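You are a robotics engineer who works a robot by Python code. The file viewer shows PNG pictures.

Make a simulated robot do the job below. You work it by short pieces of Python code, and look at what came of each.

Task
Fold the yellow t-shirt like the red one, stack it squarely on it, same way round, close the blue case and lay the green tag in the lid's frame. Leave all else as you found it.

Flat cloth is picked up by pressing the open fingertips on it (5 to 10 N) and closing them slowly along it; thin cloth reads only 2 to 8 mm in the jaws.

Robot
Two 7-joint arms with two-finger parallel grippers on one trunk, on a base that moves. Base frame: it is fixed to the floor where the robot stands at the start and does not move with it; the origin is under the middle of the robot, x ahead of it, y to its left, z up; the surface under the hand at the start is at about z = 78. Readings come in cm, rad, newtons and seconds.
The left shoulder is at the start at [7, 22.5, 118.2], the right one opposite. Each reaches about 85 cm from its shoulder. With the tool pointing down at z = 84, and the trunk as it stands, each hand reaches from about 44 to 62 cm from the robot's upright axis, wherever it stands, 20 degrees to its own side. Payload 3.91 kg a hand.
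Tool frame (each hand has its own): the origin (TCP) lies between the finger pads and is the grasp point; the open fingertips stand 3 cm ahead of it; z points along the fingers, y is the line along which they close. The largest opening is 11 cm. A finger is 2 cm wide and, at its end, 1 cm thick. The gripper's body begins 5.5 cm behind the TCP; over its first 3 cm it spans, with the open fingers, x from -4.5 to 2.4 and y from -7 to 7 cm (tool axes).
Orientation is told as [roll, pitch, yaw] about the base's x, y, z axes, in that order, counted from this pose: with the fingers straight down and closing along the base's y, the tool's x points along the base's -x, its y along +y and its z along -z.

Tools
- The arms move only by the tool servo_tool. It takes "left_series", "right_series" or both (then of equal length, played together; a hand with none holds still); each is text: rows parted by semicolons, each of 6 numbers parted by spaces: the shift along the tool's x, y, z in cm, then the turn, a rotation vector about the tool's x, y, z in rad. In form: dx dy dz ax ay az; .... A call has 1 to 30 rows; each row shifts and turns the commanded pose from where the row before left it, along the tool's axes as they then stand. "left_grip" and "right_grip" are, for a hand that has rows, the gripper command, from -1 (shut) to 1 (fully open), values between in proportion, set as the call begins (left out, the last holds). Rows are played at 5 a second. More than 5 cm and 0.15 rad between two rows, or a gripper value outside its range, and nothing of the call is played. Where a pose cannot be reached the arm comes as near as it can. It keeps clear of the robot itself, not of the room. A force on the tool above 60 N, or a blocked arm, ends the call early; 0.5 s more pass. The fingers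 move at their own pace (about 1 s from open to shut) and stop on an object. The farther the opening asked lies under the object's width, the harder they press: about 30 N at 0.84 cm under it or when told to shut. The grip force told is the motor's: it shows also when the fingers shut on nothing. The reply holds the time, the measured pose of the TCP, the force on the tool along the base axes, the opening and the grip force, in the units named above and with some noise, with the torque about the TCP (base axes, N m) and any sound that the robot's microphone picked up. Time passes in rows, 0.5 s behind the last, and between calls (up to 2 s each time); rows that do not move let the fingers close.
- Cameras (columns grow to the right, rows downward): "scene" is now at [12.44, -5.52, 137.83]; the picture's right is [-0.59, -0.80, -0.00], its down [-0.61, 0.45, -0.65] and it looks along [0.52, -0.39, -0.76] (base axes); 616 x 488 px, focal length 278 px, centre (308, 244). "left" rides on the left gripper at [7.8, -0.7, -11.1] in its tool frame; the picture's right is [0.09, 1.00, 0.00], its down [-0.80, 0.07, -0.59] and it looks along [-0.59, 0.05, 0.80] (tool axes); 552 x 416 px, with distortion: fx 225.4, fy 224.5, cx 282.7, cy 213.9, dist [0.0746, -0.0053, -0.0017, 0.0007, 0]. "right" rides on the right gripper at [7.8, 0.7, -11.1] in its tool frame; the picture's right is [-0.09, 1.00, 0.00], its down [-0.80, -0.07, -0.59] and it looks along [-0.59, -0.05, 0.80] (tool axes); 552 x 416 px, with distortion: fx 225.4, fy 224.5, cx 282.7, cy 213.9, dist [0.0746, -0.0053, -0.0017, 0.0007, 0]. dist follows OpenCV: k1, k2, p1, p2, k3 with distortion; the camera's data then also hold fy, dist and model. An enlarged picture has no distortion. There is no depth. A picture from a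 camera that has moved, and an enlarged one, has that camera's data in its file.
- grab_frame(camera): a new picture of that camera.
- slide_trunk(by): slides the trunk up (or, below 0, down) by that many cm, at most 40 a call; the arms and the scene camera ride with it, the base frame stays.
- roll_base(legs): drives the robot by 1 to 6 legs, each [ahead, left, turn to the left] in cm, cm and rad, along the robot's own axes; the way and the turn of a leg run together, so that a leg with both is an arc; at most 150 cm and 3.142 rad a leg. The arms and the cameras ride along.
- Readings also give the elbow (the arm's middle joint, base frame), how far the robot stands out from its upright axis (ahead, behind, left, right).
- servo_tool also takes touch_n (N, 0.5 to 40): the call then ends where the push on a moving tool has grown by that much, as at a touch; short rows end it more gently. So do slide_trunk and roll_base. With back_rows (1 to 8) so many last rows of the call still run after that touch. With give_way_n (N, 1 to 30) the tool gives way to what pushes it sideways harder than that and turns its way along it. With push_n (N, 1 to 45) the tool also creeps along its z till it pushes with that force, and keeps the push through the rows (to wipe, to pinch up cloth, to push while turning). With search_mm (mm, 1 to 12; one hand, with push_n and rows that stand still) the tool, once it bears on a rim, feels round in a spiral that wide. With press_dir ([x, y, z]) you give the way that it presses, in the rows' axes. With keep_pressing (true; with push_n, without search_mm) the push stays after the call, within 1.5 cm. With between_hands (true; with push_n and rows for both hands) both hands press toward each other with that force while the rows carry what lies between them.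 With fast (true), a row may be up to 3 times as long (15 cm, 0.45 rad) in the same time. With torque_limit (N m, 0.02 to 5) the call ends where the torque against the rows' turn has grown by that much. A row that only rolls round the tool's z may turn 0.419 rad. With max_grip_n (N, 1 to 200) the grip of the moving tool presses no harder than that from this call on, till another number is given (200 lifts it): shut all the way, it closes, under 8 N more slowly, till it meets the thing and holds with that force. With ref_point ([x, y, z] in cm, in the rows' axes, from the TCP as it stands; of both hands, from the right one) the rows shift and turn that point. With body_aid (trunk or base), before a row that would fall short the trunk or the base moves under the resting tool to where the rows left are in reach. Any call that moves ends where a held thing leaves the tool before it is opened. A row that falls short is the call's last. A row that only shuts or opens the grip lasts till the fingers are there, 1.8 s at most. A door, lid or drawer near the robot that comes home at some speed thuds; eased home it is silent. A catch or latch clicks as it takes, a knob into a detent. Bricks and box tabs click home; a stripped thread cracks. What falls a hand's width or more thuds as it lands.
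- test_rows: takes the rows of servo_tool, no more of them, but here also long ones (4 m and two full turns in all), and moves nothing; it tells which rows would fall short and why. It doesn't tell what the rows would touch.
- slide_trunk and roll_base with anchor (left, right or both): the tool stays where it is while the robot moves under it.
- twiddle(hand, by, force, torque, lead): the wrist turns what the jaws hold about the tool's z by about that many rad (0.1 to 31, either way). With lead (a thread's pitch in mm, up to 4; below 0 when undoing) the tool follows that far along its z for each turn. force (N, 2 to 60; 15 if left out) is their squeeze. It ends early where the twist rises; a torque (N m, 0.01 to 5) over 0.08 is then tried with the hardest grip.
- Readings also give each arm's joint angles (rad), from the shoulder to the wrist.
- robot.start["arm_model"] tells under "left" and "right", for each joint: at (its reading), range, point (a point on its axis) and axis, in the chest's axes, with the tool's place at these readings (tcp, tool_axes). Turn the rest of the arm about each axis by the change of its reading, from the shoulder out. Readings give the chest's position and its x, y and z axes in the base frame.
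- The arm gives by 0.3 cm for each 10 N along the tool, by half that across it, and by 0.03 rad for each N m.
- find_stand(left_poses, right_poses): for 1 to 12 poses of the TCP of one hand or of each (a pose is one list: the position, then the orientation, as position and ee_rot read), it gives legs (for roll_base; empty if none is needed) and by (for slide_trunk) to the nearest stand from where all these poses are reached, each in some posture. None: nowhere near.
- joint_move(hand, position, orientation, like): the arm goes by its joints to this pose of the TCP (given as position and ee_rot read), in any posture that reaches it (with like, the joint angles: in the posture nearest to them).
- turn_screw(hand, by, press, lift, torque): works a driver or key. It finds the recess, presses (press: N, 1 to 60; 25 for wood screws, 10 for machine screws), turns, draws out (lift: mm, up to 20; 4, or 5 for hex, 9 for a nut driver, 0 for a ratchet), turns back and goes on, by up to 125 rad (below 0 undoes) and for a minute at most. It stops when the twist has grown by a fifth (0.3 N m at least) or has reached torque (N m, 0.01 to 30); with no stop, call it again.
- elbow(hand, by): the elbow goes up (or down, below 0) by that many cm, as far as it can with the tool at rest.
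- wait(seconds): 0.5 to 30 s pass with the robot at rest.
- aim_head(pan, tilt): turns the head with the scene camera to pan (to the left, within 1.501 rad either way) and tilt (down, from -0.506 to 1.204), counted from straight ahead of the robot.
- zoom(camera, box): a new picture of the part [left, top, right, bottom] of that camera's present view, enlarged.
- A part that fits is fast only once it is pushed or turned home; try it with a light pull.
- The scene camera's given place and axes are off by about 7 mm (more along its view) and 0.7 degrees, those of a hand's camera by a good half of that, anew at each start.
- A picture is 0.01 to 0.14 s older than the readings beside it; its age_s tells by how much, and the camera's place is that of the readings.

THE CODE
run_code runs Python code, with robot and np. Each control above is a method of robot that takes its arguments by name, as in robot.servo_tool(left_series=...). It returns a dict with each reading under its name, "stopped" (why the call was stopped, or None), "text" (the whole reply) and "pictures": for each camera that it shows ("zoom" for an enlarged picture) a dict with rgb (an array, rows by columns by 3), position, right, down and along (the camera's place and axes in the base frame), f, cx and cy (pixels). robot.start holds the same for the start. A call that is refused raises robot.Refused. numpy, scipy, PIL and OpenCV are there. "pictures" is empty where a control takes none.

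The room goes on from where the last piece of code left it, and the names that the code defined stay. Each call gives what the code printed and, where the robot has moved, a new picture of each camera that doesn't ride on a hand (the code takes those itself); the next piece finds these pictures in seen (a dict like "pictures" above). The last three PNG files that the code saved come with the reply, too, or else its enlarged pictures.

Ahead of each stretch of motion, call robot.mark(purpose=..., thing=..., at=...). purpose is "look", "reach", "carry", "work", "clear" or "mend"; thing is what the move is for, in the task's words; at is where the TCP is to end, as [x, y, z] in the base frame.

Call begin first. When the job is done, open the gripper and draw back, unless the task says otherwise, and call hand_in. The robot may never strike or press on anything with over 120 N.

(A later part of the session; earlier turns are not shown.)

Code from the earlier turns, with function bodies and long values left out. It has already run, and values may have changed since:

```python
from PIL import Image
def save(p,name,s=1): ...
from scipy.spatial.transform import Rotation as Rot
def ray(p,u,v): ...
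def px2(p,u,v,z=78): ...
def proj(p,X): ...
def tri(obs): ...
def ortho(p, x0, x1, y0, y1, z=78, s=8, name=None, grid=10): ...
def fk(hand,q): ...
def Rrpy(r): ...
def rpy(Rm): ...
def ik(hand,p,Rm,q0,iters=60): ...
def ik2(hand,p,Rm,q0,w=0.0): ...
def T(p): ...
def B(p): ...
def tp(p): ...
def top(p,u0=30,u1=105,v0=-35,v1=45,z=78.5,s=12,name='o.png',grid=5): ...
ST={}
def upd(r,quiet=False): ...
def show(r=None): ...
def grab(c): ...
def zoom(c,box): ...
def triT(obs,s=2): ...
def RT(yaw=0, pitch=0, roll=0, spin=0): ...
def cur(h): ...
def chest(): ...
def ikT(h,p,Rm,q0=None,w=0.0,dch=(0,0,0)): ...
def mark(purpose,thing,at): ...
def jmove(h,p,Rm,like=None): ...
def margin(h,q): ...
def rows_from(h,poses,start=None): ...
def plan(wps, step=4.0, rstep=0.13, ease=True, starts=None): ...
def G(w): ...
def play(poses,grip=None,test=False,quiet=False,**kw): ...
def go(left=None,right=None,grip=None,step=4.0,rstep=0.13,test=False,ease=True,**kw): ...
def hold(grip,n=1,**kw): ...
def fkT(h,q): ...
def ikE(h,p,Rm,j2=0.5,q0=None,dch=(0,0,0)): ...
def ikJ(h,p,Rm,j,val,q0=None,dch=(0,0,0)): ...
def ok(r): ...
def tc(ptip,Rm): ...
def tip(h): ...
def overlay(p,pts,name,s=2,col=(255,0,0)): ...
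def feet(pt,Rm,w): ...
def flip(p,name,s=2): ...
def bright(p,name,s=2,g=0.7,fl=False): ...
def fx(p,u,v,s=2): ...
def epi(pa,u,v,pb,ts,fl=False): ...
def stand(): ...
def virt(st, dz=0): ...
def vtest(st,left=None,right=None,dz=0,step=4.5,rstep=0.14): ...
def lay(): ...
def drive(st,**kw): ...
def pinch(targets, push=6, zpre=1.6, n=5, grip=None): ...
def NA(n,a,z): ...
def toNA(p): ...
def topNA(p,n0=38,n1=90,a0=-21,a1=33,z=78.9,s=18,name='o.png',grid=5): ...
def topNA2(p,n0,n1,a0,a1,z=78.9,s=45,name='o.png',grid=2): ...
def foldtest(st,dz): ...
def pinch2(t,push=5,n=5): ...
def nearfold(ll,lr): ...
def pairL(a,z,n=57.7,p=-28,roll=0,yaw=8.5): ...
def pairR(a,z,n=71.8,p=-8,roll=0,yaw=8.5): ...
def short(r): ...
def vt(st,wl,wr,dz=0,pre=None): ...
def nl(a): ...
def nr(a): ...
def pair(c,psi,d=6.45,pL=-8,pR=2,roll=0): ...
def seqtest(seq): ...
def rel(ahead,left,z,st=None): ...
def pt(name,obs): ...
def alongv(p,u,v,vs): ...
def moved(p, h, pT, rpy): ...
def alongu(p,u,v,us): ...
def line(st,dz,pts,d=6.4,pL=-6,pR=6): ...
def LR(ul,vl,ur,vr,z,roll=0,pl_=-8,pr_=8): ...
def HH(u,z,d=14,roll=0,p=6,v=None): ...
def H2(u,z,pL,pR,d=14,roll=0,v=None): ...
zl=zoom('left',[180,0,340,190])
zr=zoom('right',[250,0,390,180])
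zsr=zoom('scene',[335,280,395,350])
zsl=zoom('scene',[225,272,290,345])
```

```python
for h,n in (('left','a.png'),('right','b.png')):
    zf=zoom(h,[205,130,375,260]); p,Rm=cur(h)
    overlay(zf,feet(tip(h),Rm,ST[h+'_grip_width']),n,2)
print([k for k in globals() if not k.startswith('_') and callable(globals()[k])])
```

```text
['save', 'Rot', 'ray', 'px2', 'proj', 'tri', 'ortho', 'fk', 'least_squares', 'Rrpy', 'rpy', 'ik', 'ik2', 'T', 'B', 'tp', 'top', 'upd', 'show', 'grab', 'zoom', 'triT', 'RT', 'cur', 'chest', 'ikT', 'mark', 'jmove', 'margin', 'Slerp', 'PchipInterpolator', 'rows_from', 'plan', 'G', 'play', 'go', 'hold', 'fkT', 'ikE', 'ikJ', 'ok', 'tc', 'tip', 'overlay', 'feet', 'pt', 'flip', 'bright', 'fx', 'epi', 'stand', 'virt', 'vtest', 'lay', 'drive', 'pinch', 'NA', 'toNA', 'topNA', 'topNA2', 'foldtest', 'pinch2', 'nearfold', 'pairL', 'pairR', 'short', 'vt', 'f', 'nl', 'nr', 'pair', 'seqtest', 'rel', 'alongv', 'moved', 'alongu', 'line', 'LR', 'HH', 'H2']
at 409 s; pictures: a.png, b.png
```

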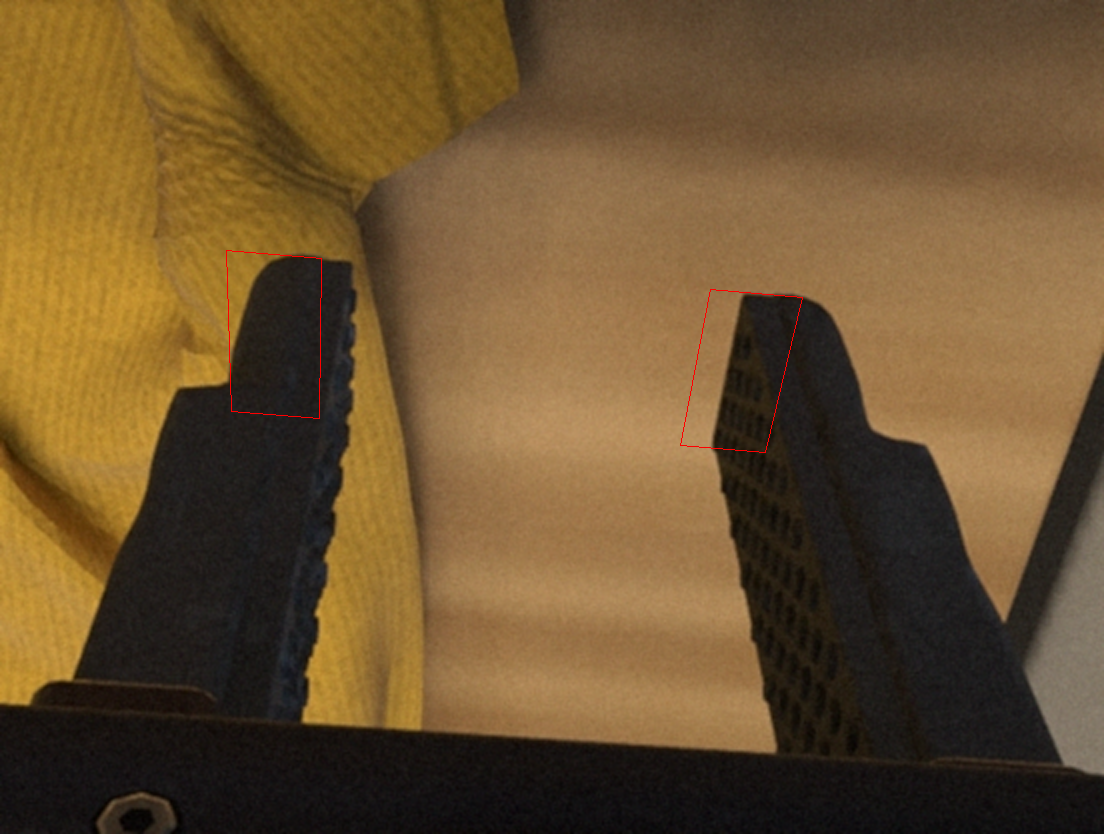

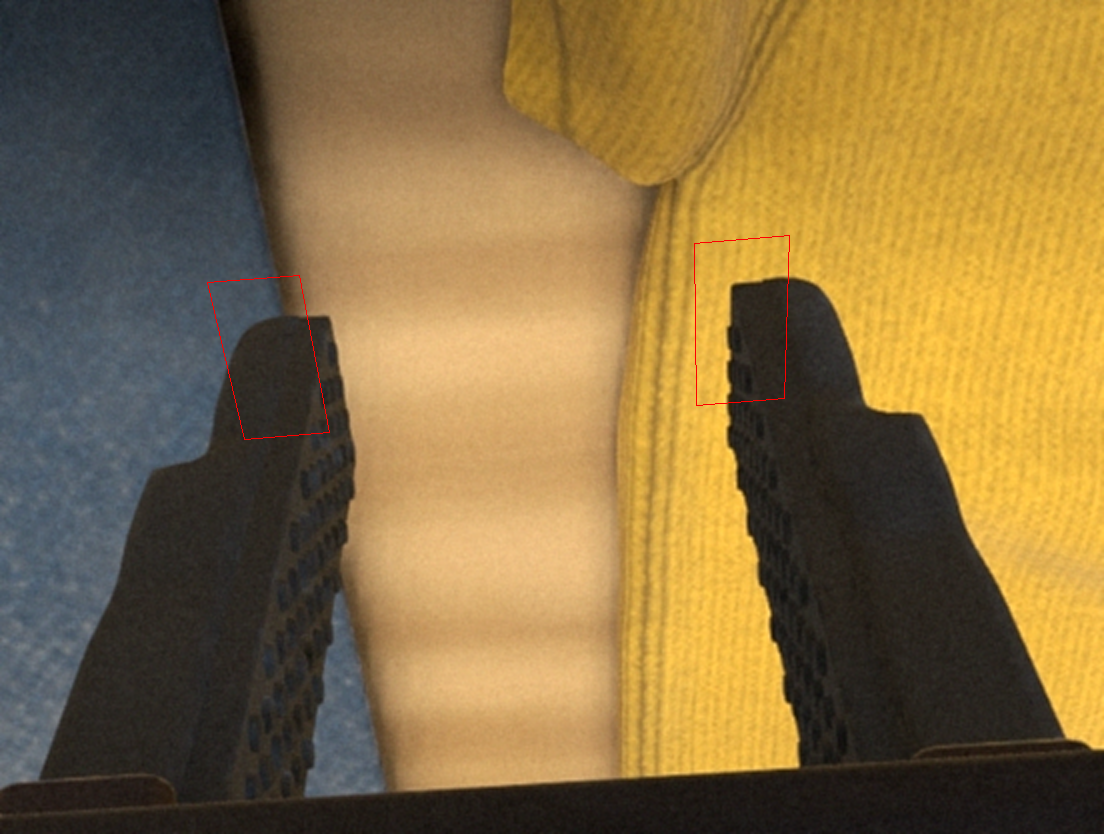

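```python
CO={'left':np.array([0,-0.35,0]),'right':np.array([0.52,-0.36,0])}
def cz(h,box):
    p=dict(zoom(h,box)); p['position']=p['position']+B(cur(h)[1]@CO[h]); return p
RL=RT(-25,0,-6); RR=RT(25,0,6)
pL=np.array([59.5,20.3,78.5]); pR=np.array([53.75,-11.1,78.4])
wl=[tc(pL+[0,0,3.5],RL)]; wr=[tc(pR+[0,0,3.5],RR)]
r=go(left=wl+[tc(pL,RL)],right=wr+[tc(pR,RR)],test=True)
if ok(r):
    mark('reach','yellow t-shirt',tc(pL,RL)[0])
    go(left=wl,right=wr,grip={'left':2.8,'right':2.6},step=2.5)
    zl=cz('left',[200,95,380,230]); overlay(zl,feet(pL+[0,0,0.3],RL,2.8),'a.png')
    zr=cz('right',[200,95,380,230]); overlay(zr,feet(pR+[0,0,0.2],RR,2.6),'b.png')
```

```text
6 rows: every row is in reach
l T [59.59 20.67 84.96] rpyT [ -6.2   0.1 -24.8] F [-0.1, -1.6, 1.7] w 2.78 gf 0.0 q [ 1.74  0.74 -2.17  2.02 -1.   -0.01  2.36]
r T [ 53.81 -11.38  84.79] rpyT [ 6.1 -0.3 25. ] F [-0.3, 0.3, 1.4] w 2.63 gf 0.0 q [ 1.71  0.85 -2.18  2.21 -1.02 -0.14  2.4 ]
clock: 410.4 | left joints allow a turn about the tool's z of: [5.411, -0.698] | right joints allow a turn about the tool's z of: [0.524, -5.411] | robot x, y, heading: [21.41, -2.71, -0.37] | chest position: [21.83, -2.87, 122.11] | stopped: None
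at 410 s; pictures: scene, a.png, b.png
```

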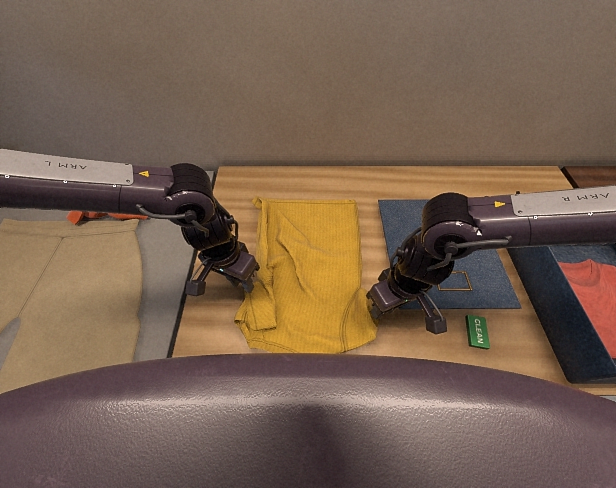

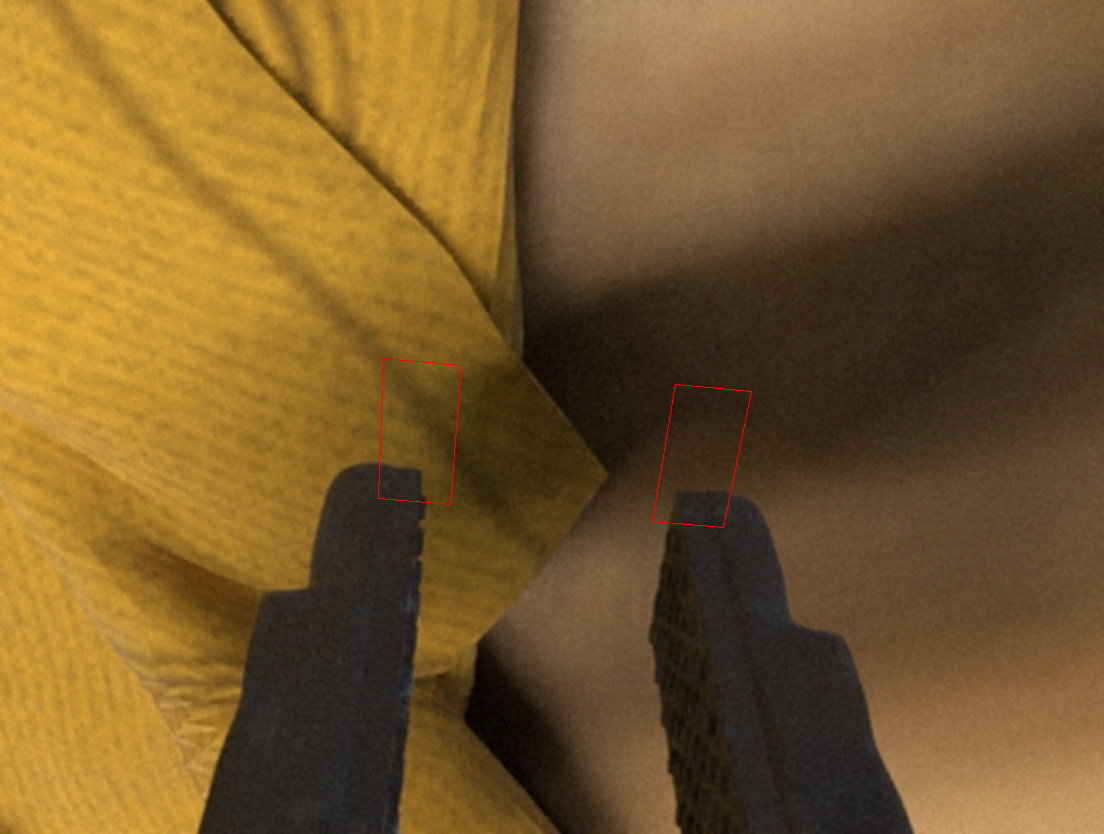

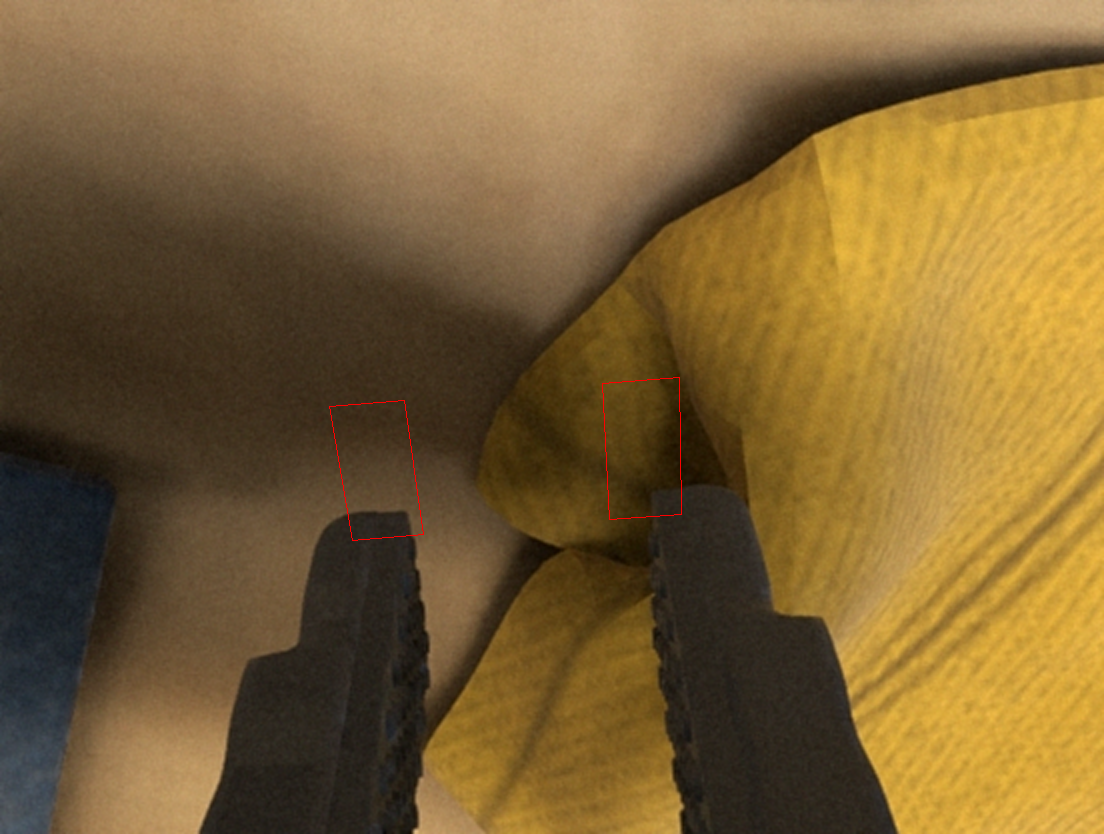

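```python
def pinch3(t,push=5,n=5,zpre=0.45):
    go(**{h:[tc(np.array(p)+[0,0,zpre],Rm)] for h,(p,Rm) in t.items()},step=1.2,quiet=True)
    upd(robot.servo_tool(**{h+'_series':'0 0 0 0 0 0; 0 0 0 0 0 0' for h in t},push_n=push),True)
    print('down',{h:(tip(h),ST[h+'_wrist_force']) for h in t})
    hold({h:0 for h in t},n,push_n=push,max_grip_n=30)
    print('tips',{h:tip(h) for h in t})
pL2=pL+0.2*np.array([0.42,0.91,0])+[0.15,-0.07,0]; pR2=pR+0.25*np.array([-0.42,0.91,0])
mark('mend','yellow t-shirt',tc(pL2,RL)[0])
pinch3({'left':(pL2+[0,0,0.25],RL),'right':(pR2+[0,0,0.1],RR)})
zl=cz('left',[180,80,400,250]); save(zl,'a.png',1.6)
zr=cz('right',[180,80,400,250]); save(zr,'b.png',1.6)
```

```text
down {'left': (array([59.7 , 20.32, 78.92]), [0.3, -1.3, 0.1]), 'right': (array([ 53.61, -10.92,  78.86]), [-0.2, 1.6, 0.8])}
l T [59.8  20.53 81.31] rpyT [ -6.   -0.3 -25.2] F [1.3, -1.6, 4.9] w 0.0 gf 23.2 q [ 1.66  0.7  -2.19  1.95 -0.94 -0.07  2.31]
r T [ 53.71 -11.13  81.23] rpyT [ 6.1 -0.1 25. ] F [-0.2, -0.2, 5.7] w 0.0 gf 21.8 q [ 1.59  0.83 -2.15  2.14 -0.99 -0.21  2.34]
clock: 416.5 | left joints allow a turn about the tool's z of: [5.411, -0.698] | right joints allow a turn about the tool's z of: [0.698, -5.411] | robot x, y, heading: [21.41, -2.71, -0.37] | chest position: [21.76, -2.86, 121.89] | stopped: None
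tips {'left': array([59.68, 20.24, 78.33]), 'right': array([ 53.58, -10.84,  78.25])}
at 417 s; pictures: scene, a.png, b.png
```

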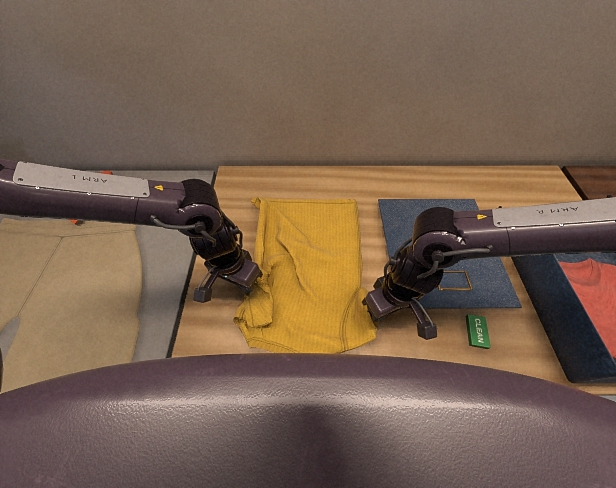

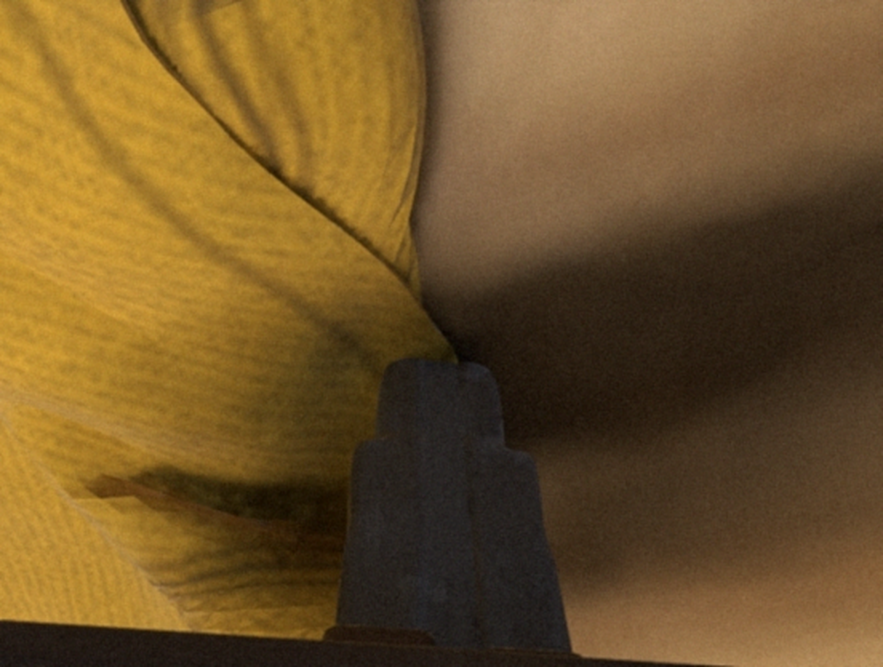

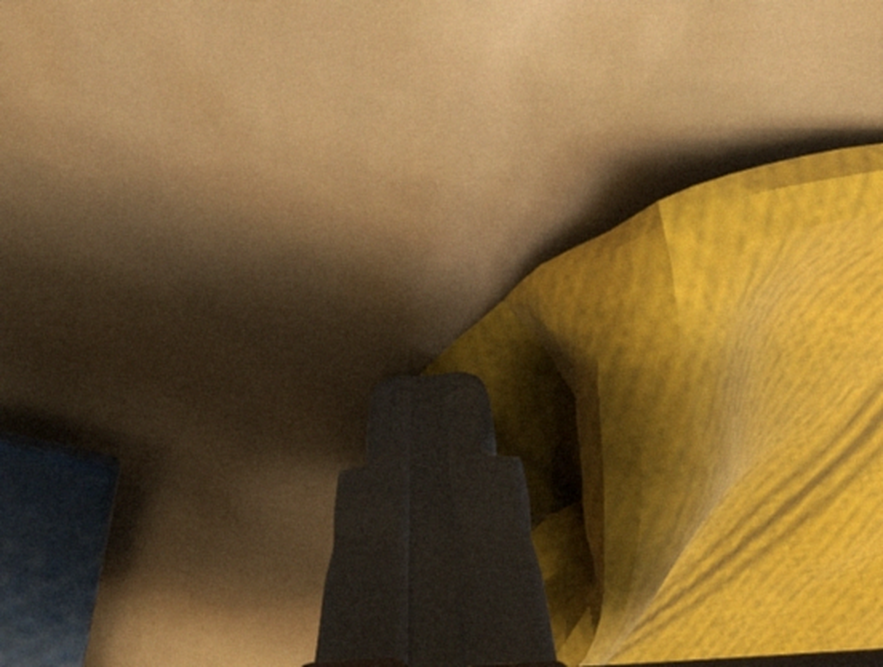

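```python
mark('mend','yellow t-shirt',tc(pL2,RL)[0])
go(left=[tc(pL2+[0,0,1.6],RL)],right=[tc(pR2+[0,0,1.6],RR)],step=2,quiet=True)
hold({'left':3.0,'right':2.8},1)
zl=cz('left',[200,95,380,230]); overlay(zl,feet(pL2+[0,0,0.1],RL,3.0),'a.png')
zr=cz('right',[200,95,380,230]); overlay(zr,feet(pR2+[0,0,0.1],RR,2.8),'b.png')
```

```text
l T [59.85 20.69 82.99] rpyT [ -5.9   0.3 -24.8] F [1.0, -1.3, 0.1] w 2.99 gf 0.1 q [ 1.69  0.72 -2.17  1.98 -0.99 -0.04  2.33]
r T [ 53.86 -11.17  82.91] rpyT [ 5.7  0.2 25. ] F [0.4, 1.1, 0.9] w 2.81 gf 0.1 q [ 1.62  0.84 -2.13  2.17 -1.04 -0.18  2.38]
clock: 418.5 | left joints allow a turn about the tool's z of: [5.411, -0.698] | right joints allow a turn about the tool's z of: [0.698, -5.411] | robot x, y, heading: [21.41, -2.71, -0.37] | chest position: [21.83, -2.89, 121.88] | stopped: None
at 419 s; pictures: scene, a.png, b.png
```

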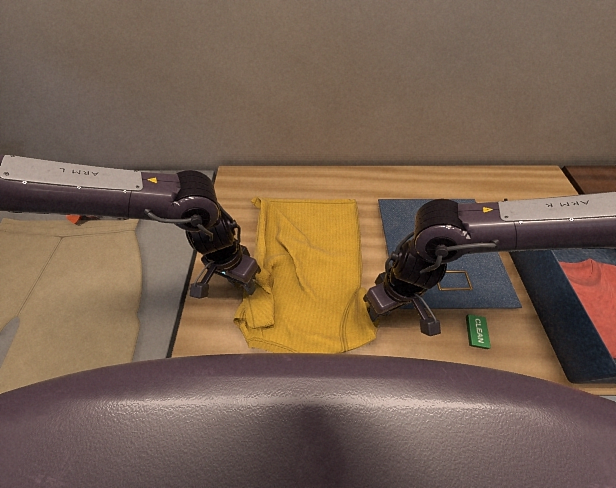

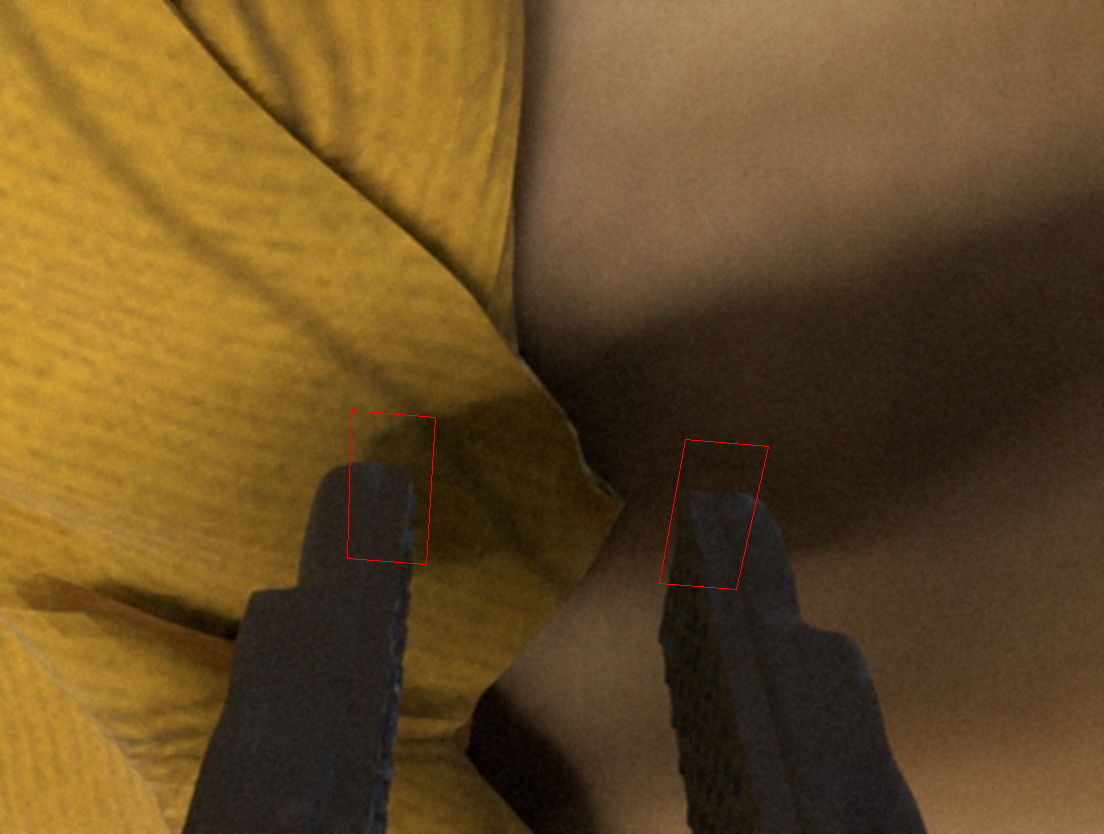

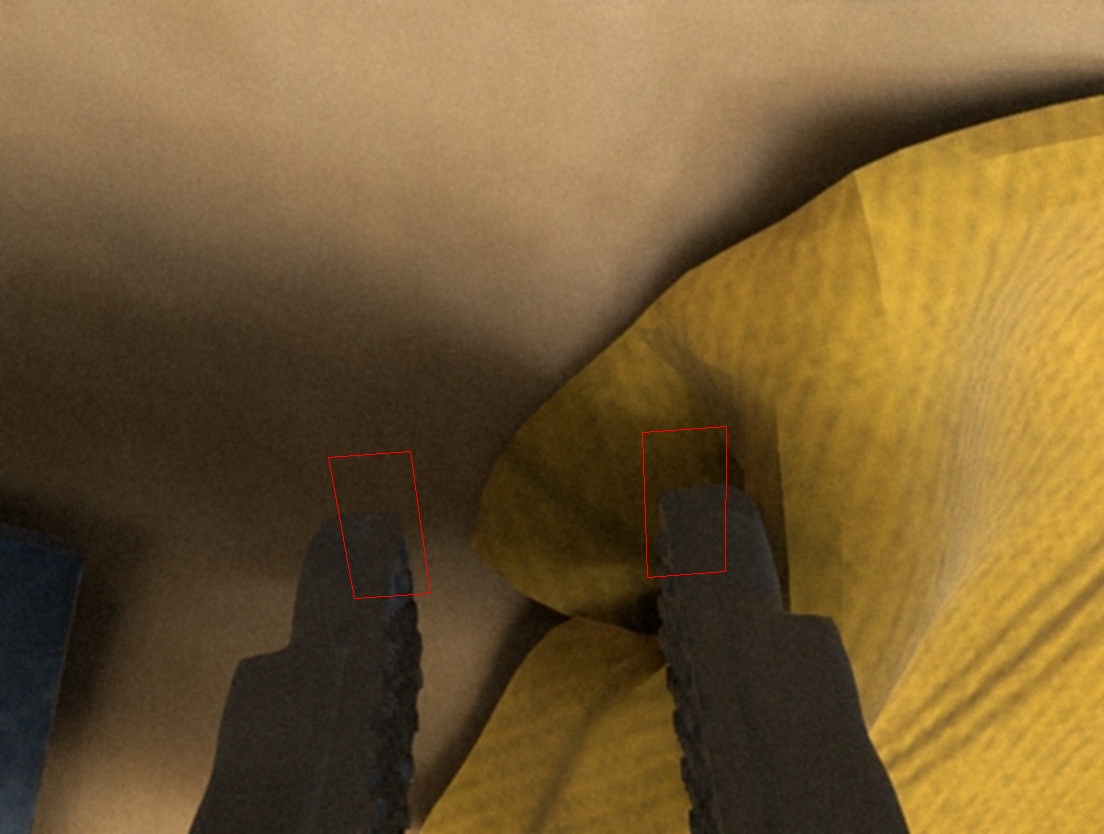

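```python
def pinch3(t,push=6,n=5,close=True):
    # t: {hand:(tip point at about the contact height,R)}
    go(**{h:[tc(np.array(p),Rm)] for h,(p,Rm) in t.items()},step=1.0,quiet=True)
    for i in range(3):
        upd(robot.servo_tool(**{h+'_series':'0 0 0 0 0 0; 0 0 0 0 0 0' for h in t},push_n=push),True)
        print('down',{h:(tip(h),ST[h+'_wrist_force']) for h in t})
        if all(ST[h+'_wrist_force'][2]>3.2 for h in t): break
    if close:
        hold({h:0 for h in t},n,push_n=push,max_grip_n=30)
        print('tips',{h:tip(h) for h in t})
pL3=pL2+0.25*np.array([0.42,0.91,0]); pL3[2]=78.4; pR3=pR2.copy(); pR3[2]=78.3
pinch3({'left':(pL3,RL),'right':(pR3,RR)})
zl=cz('left',[180,80,400,250]); save(zl,'a.png',1.6)
zr=cz('right',[180,80,400,250]); save(zr,'b.png',1.6)
```

```text
down {'left': (array([59.87, 20.61, 78.34]), [1.9, -1.7, 3.9]), 'right': (array([ 53.63, -10.85,  78.26]), [-0.6, 1.9, 5.2])}
l T [59.97 20.84 81.36] rpyT [ -6.1  -0.1 -24.9] F [0.9, -3.0, 5.6] w 0.23 gf 30.3 q [ 1.65  0.72 -2.18  1.94 -0.95 -0.06  2.3 ]
r T [ 53.75 -11.05  81.19] rpyT [ 6.1 -0.1 25.1] F [-1.0, 0.2, 6.3] w 0.23 gf 30.2 q [ 1.58  0.83 -2.14  2.13 -0.99 -0.21  2.34]
clock: 422.2 | left joints allow a turn about the tool's z of: [5.411, -0.698] | right joints allow a turn about the tool's z of: [0.698, -5.411] | robot x, y, heading: [21.41, -2.71, -0.37] | chest position: [21.73, -2.88, 121.89] | stopped: None
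tips {'left': array([59.84, 20.55, 78.38]), 'right': array([ 53.62, -10.76,  78.21])}
at 422 s; pictures: scene, a.png, b.png
```

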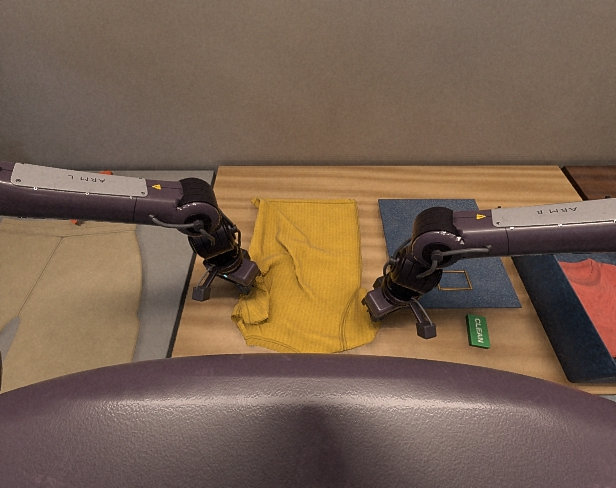

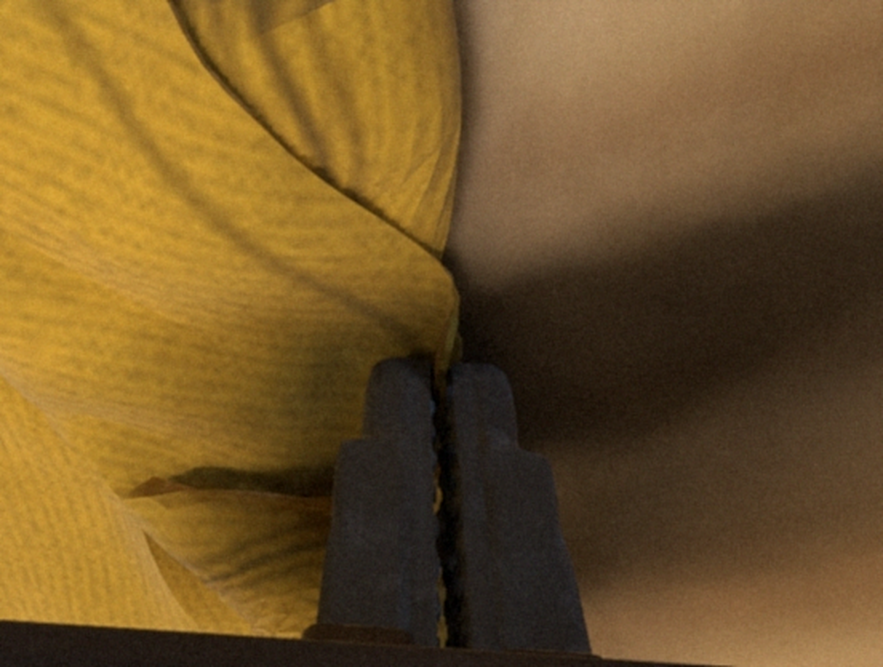

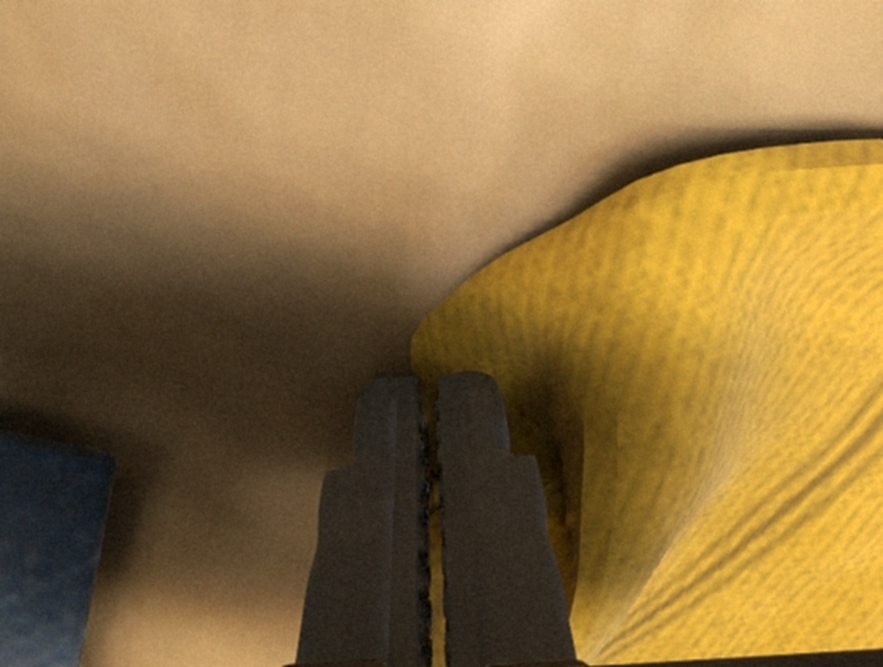

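```python
wl=[tc([60,21,82],RT(-30,0,-6)),tc([60.8,23.5,85.5],RT(-50,0,-6)),tc([61.3,24.8,84.5],RT(-65,0,-4))]
wr=[tc([53.5,-11.5,82],RT(20,0,6)),tc([53.3,-15,84],RT(5,0,6)),tc([53.3,-17,83.5],RT(-5,0,6))]
r=go(left=wl,right=wr,test=True,step=1.5)
if ok(r):
    mark('mend','yellow t-shirt',wl[-1][0])
    go(left=wl,right=wr,step=1.5,rstep=0.1)
z1=zoom('scene',[200,190,420,360]); bright(z1,'a.png',1.8)
top(z1,42,95,-22,34,78.9,16,'b.png')
pl=grab('left'); pr=grab('right')
Image.fromarray(np.hstack([pl['rgb'][::-1,::-1],pr['rgb'][::-1,::-1]])).resize((1656,624),Image.LANCZOS).save('c.png')
```

```text
9 rows: every row is in reach
l T [61.55 24.96 87.29] rpyT [ -3.9   0.1 -65.4] F [0.5, -3.9, 0.8] w 0.23 gf 30.3 q [ 1.83  0.79 -2.19  1.98 -1.11  0.07  1.57]
r T [ 53.34 -17.33  86.27] rpyT [ 5.9  0.3 -4.9] F [-0.4, 1.8, 0.6] w 0.23 gf 29.9 q [ 1.7   1.16 -2.11  2.28 -1.11 -0.19  2.7 ]
clock: 424.8 | left joints allow a turn about the tool's z of: [4.712, -1.396] | right joints allow a turn about the tool's z of: [0.175, -5.76] | robot x, y, heading: [21.41, -2.71, -0.37] | chest position: [21.79, -2.91, 122.13] | stopped: None
at 425 s; pictures: scene, a.png, b.png, c.png
```

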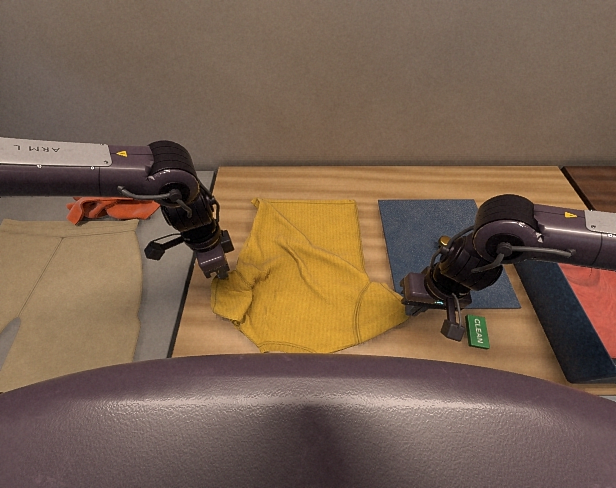

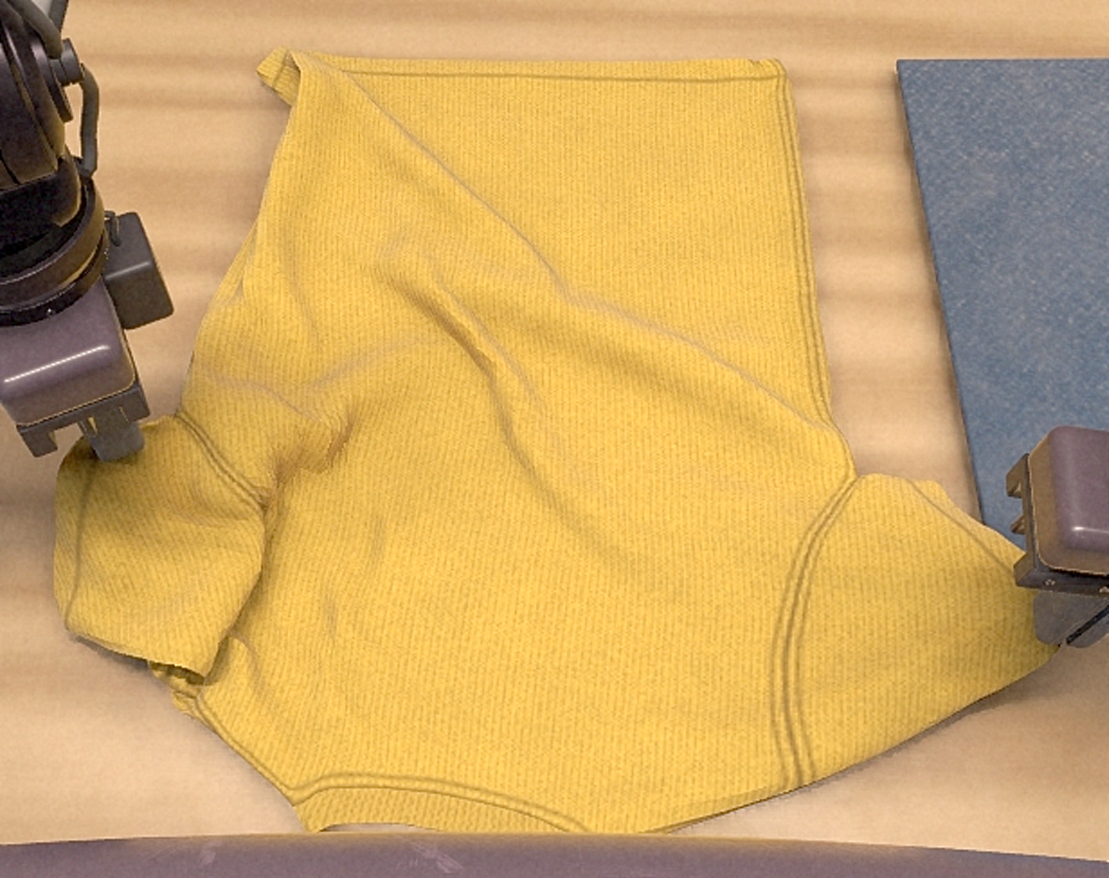

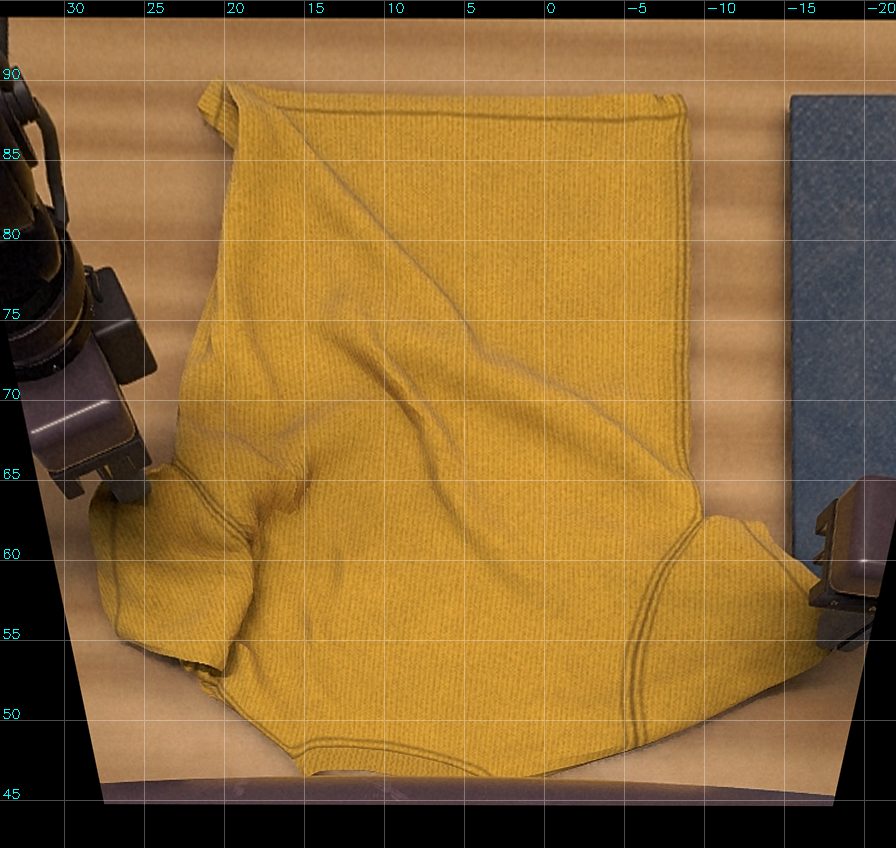

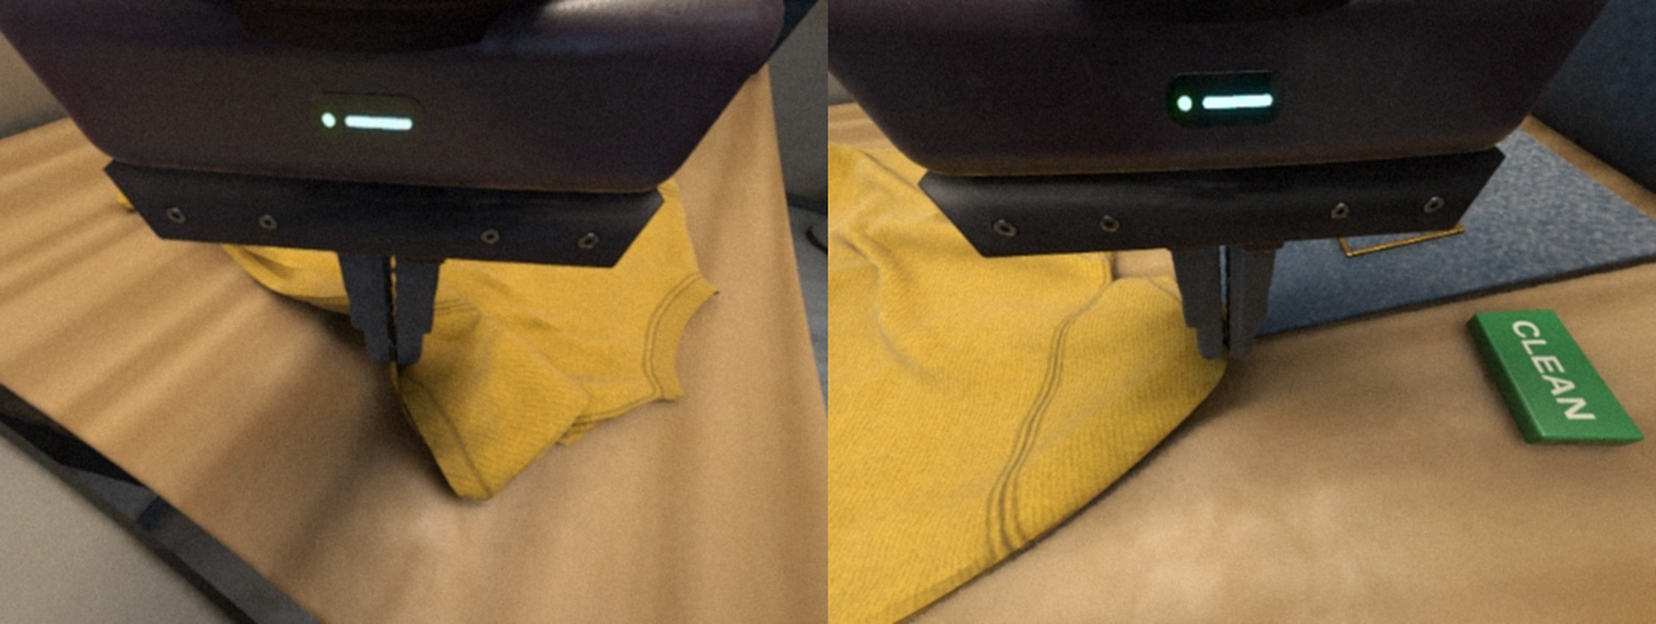

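```python
wl=[tc([60,26.2,86.5],RT(-72,0,-4)),tc([58.8,27.2,85.0],RT(-80,0,-4))]
wr=[tc([53.0,-17.8,83.5],RT(-5,0,6)),tc([52.8,-18.2,82.5],RT(-5,0,6))]
r=go(left=wl,right=wr,test=True,step=0.8)
if ok(r):
    mark('mend','yellow t-shirt',wl[-1][0])
    go(left=wl,right=wr,step=0.8,rstep=0.1,touch_n=6)
z1=zoom('scene',[200,190,420,360]); bright(z1,'a.png',1.8)
top(z1,42,95,-22,34,78.9,16,'b.png')
pl=grab('left'); pr=grab('right')
Image.fromarray(np.hstack([pl['rgb'][::-1,::-1],pr['rgb'][::-1,::-1]])).resize((1656,624),Image.LANCZOS).save('c.png')
```

```text
8 rows: every row is in reach
l T [59.01 27.22 88.  ] rpyT [ -4.3   0.1 -79.6] F [-0.2, -1.1, 1.2] w 0.23 gf 29.8 q [ 1.88  0.88 -2.22  2.08 -1.14  0.04  1.31]
r T [ 52.77 -18.54  85.48] rpyT [ 6.   0.  -5.1] F [-1.3, 1.6, 1.8] w 0.23 gf 29.5 q [ 1.68  1.22 -2.12  2.28 -1.1  -0.21  2.64]
clock: 427.5 | left joints allow a turn about the tool's z of: [4.363, -1.745] | right joints allow a turn about the tool's z of: [0.349, -5.585] | robot x, y, heading: [21.41, -2.71, -0.37] | chest position: [21.78, -2.9, 122.13] | stopped: None
at 428 s; pictures: scene, a.png, b.png, c.png
```

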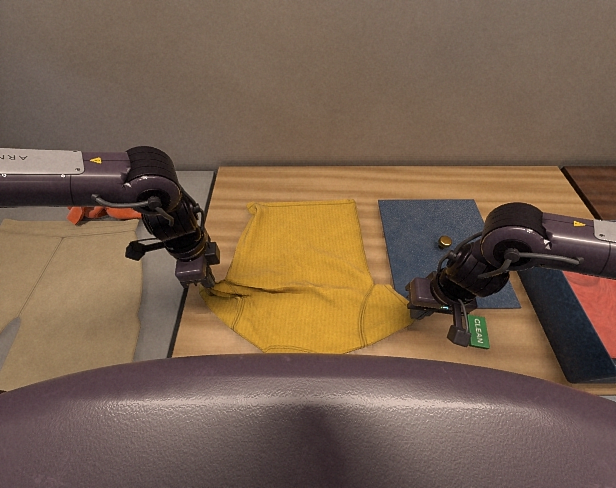

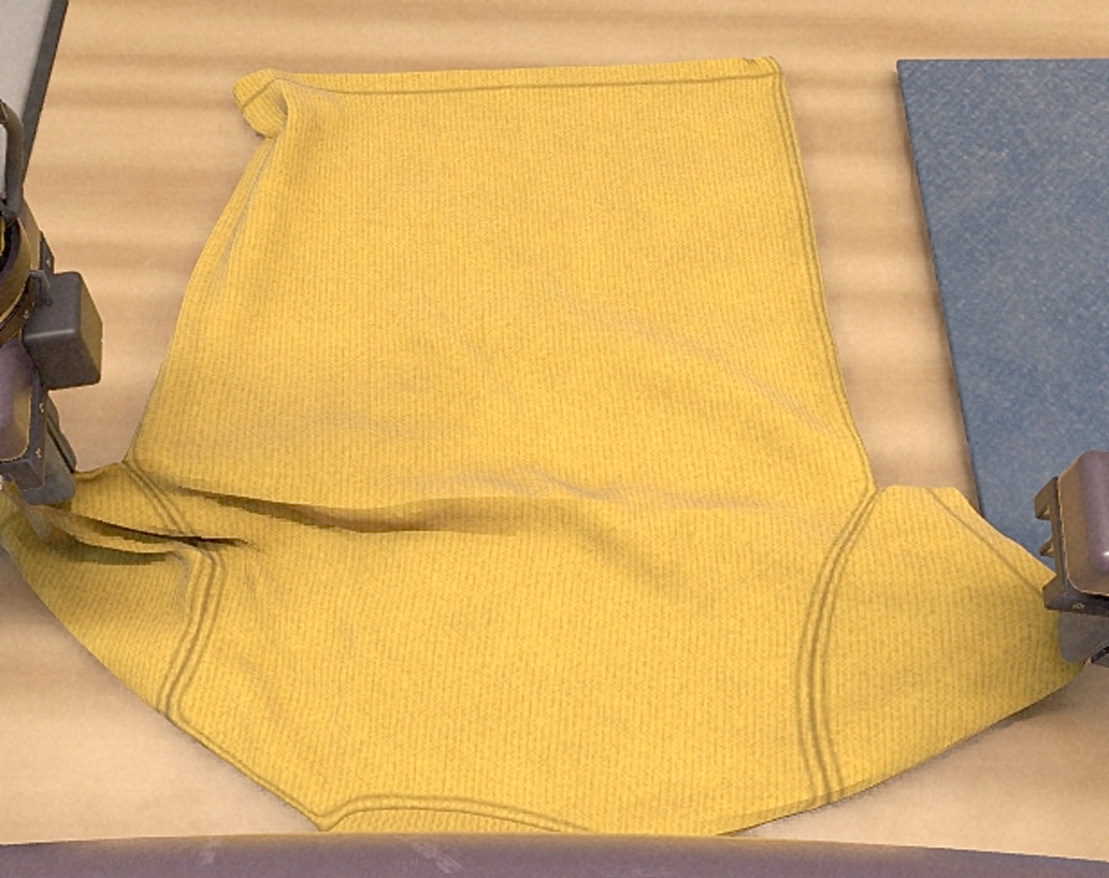

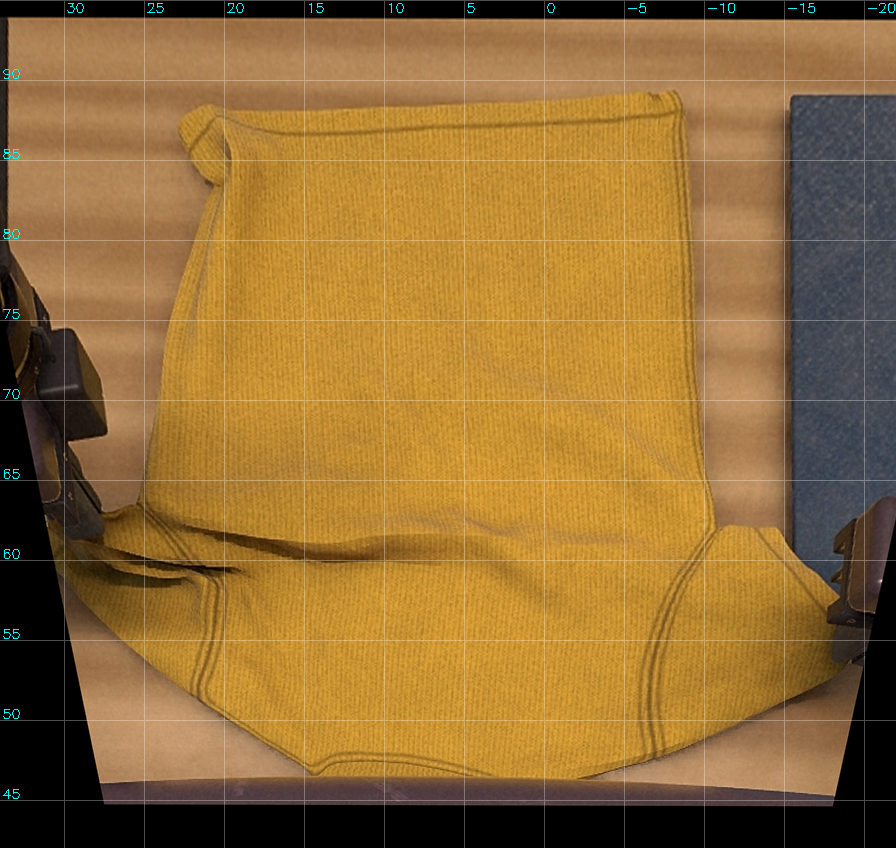

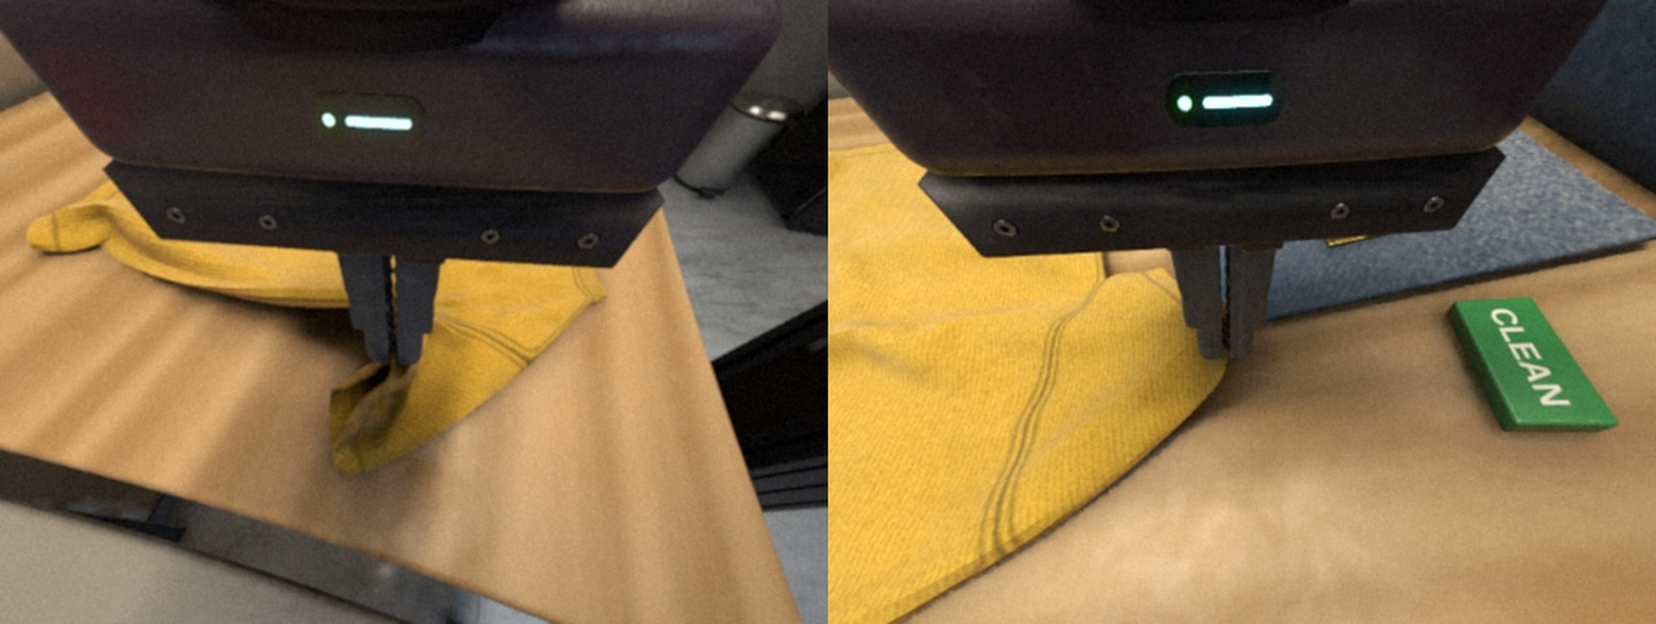

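```python
def lean(Rm,dv=0,du=0):
    # top of the hand toward +v by dv degrees, toward +u by du degrees
    return Rot.from_euler('xy',np.radians([-dv,du])).as_matrix()@Rm
wl=[tc([59.0,26.8,83],lean(RT(-70),8)),tc([59.0,26.6,81.3],lean(RT(-65),14)),tc([59.0,26.5,80.6],lean(RT(-62),18)),tc([59.0,26.5,80.5],lean(RT(-62),20)),tc([59.0,26.5,80.5],lean(RT(-62),20))]
wr=[tc([53.0,-16.5,85],lean(RT(-3),-6)),tc([53.2,-10.5,89.5],lean(RT(3),-8)),tc([53.4,-2.4,91],lean(RT(10),-10)),tc([53.6,6,87.5],lean(RT(15),-10)),tc([53.8,11.8,82.3],lean(RT(18),-10))]
r=go(left=wl,right=wr,test=True,step=2.0)
if ok(r):
    mark('work','yellow t-shirt',wr[-1][0])
    go(left=wl,right=wr,step=2.0,rstep=0.1)
z1=zoom('scene',[200,190,420,360]); bright(z1,'a.png',1.8)
top(z1,42,95,-22,34,78.9,16,'b.png')
pl=grab('left'); pr=grab('right')
Image.fromarray(np.hstack([pl['rgb'][::-1,::-1],pr['rgb'][::-1,::-1]])).resize((1656,624),Image.LANCZOS).save('c.png')
```

```text
19 rows: every row is in reach
l T [59.   27.62 83.27] rpyT [ -9.5 -17.5 -60.7] F [0.5, -3.3, 0.6] w 0.23 gf 29.9 q [ 1.62  1.18 -2.13  2.03 -0.85  0.04  1.26]
r T [53.74 11.36 85.23] rpyT [ 9.4 -3.  17.5] F [-0.2, 2.1, 1.5] w 0.21 gf 29.7 q [ 1.51  0.16 -1.87  1.89 -1.11 -0.18  2.94]
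clock: 432.6 | left joints allow a turn about the tool's z of: [4.363, -1.745] | right joints allow a turn about the tool's z of: [0.175, -4.538] | robot x, y, heading: [21.41, -2.71, -0.37] | chest position: [21.89, -2.68, 121.97] | stopped: None
at 433 s; pictures: scene, a.png, b.png, c.png
```

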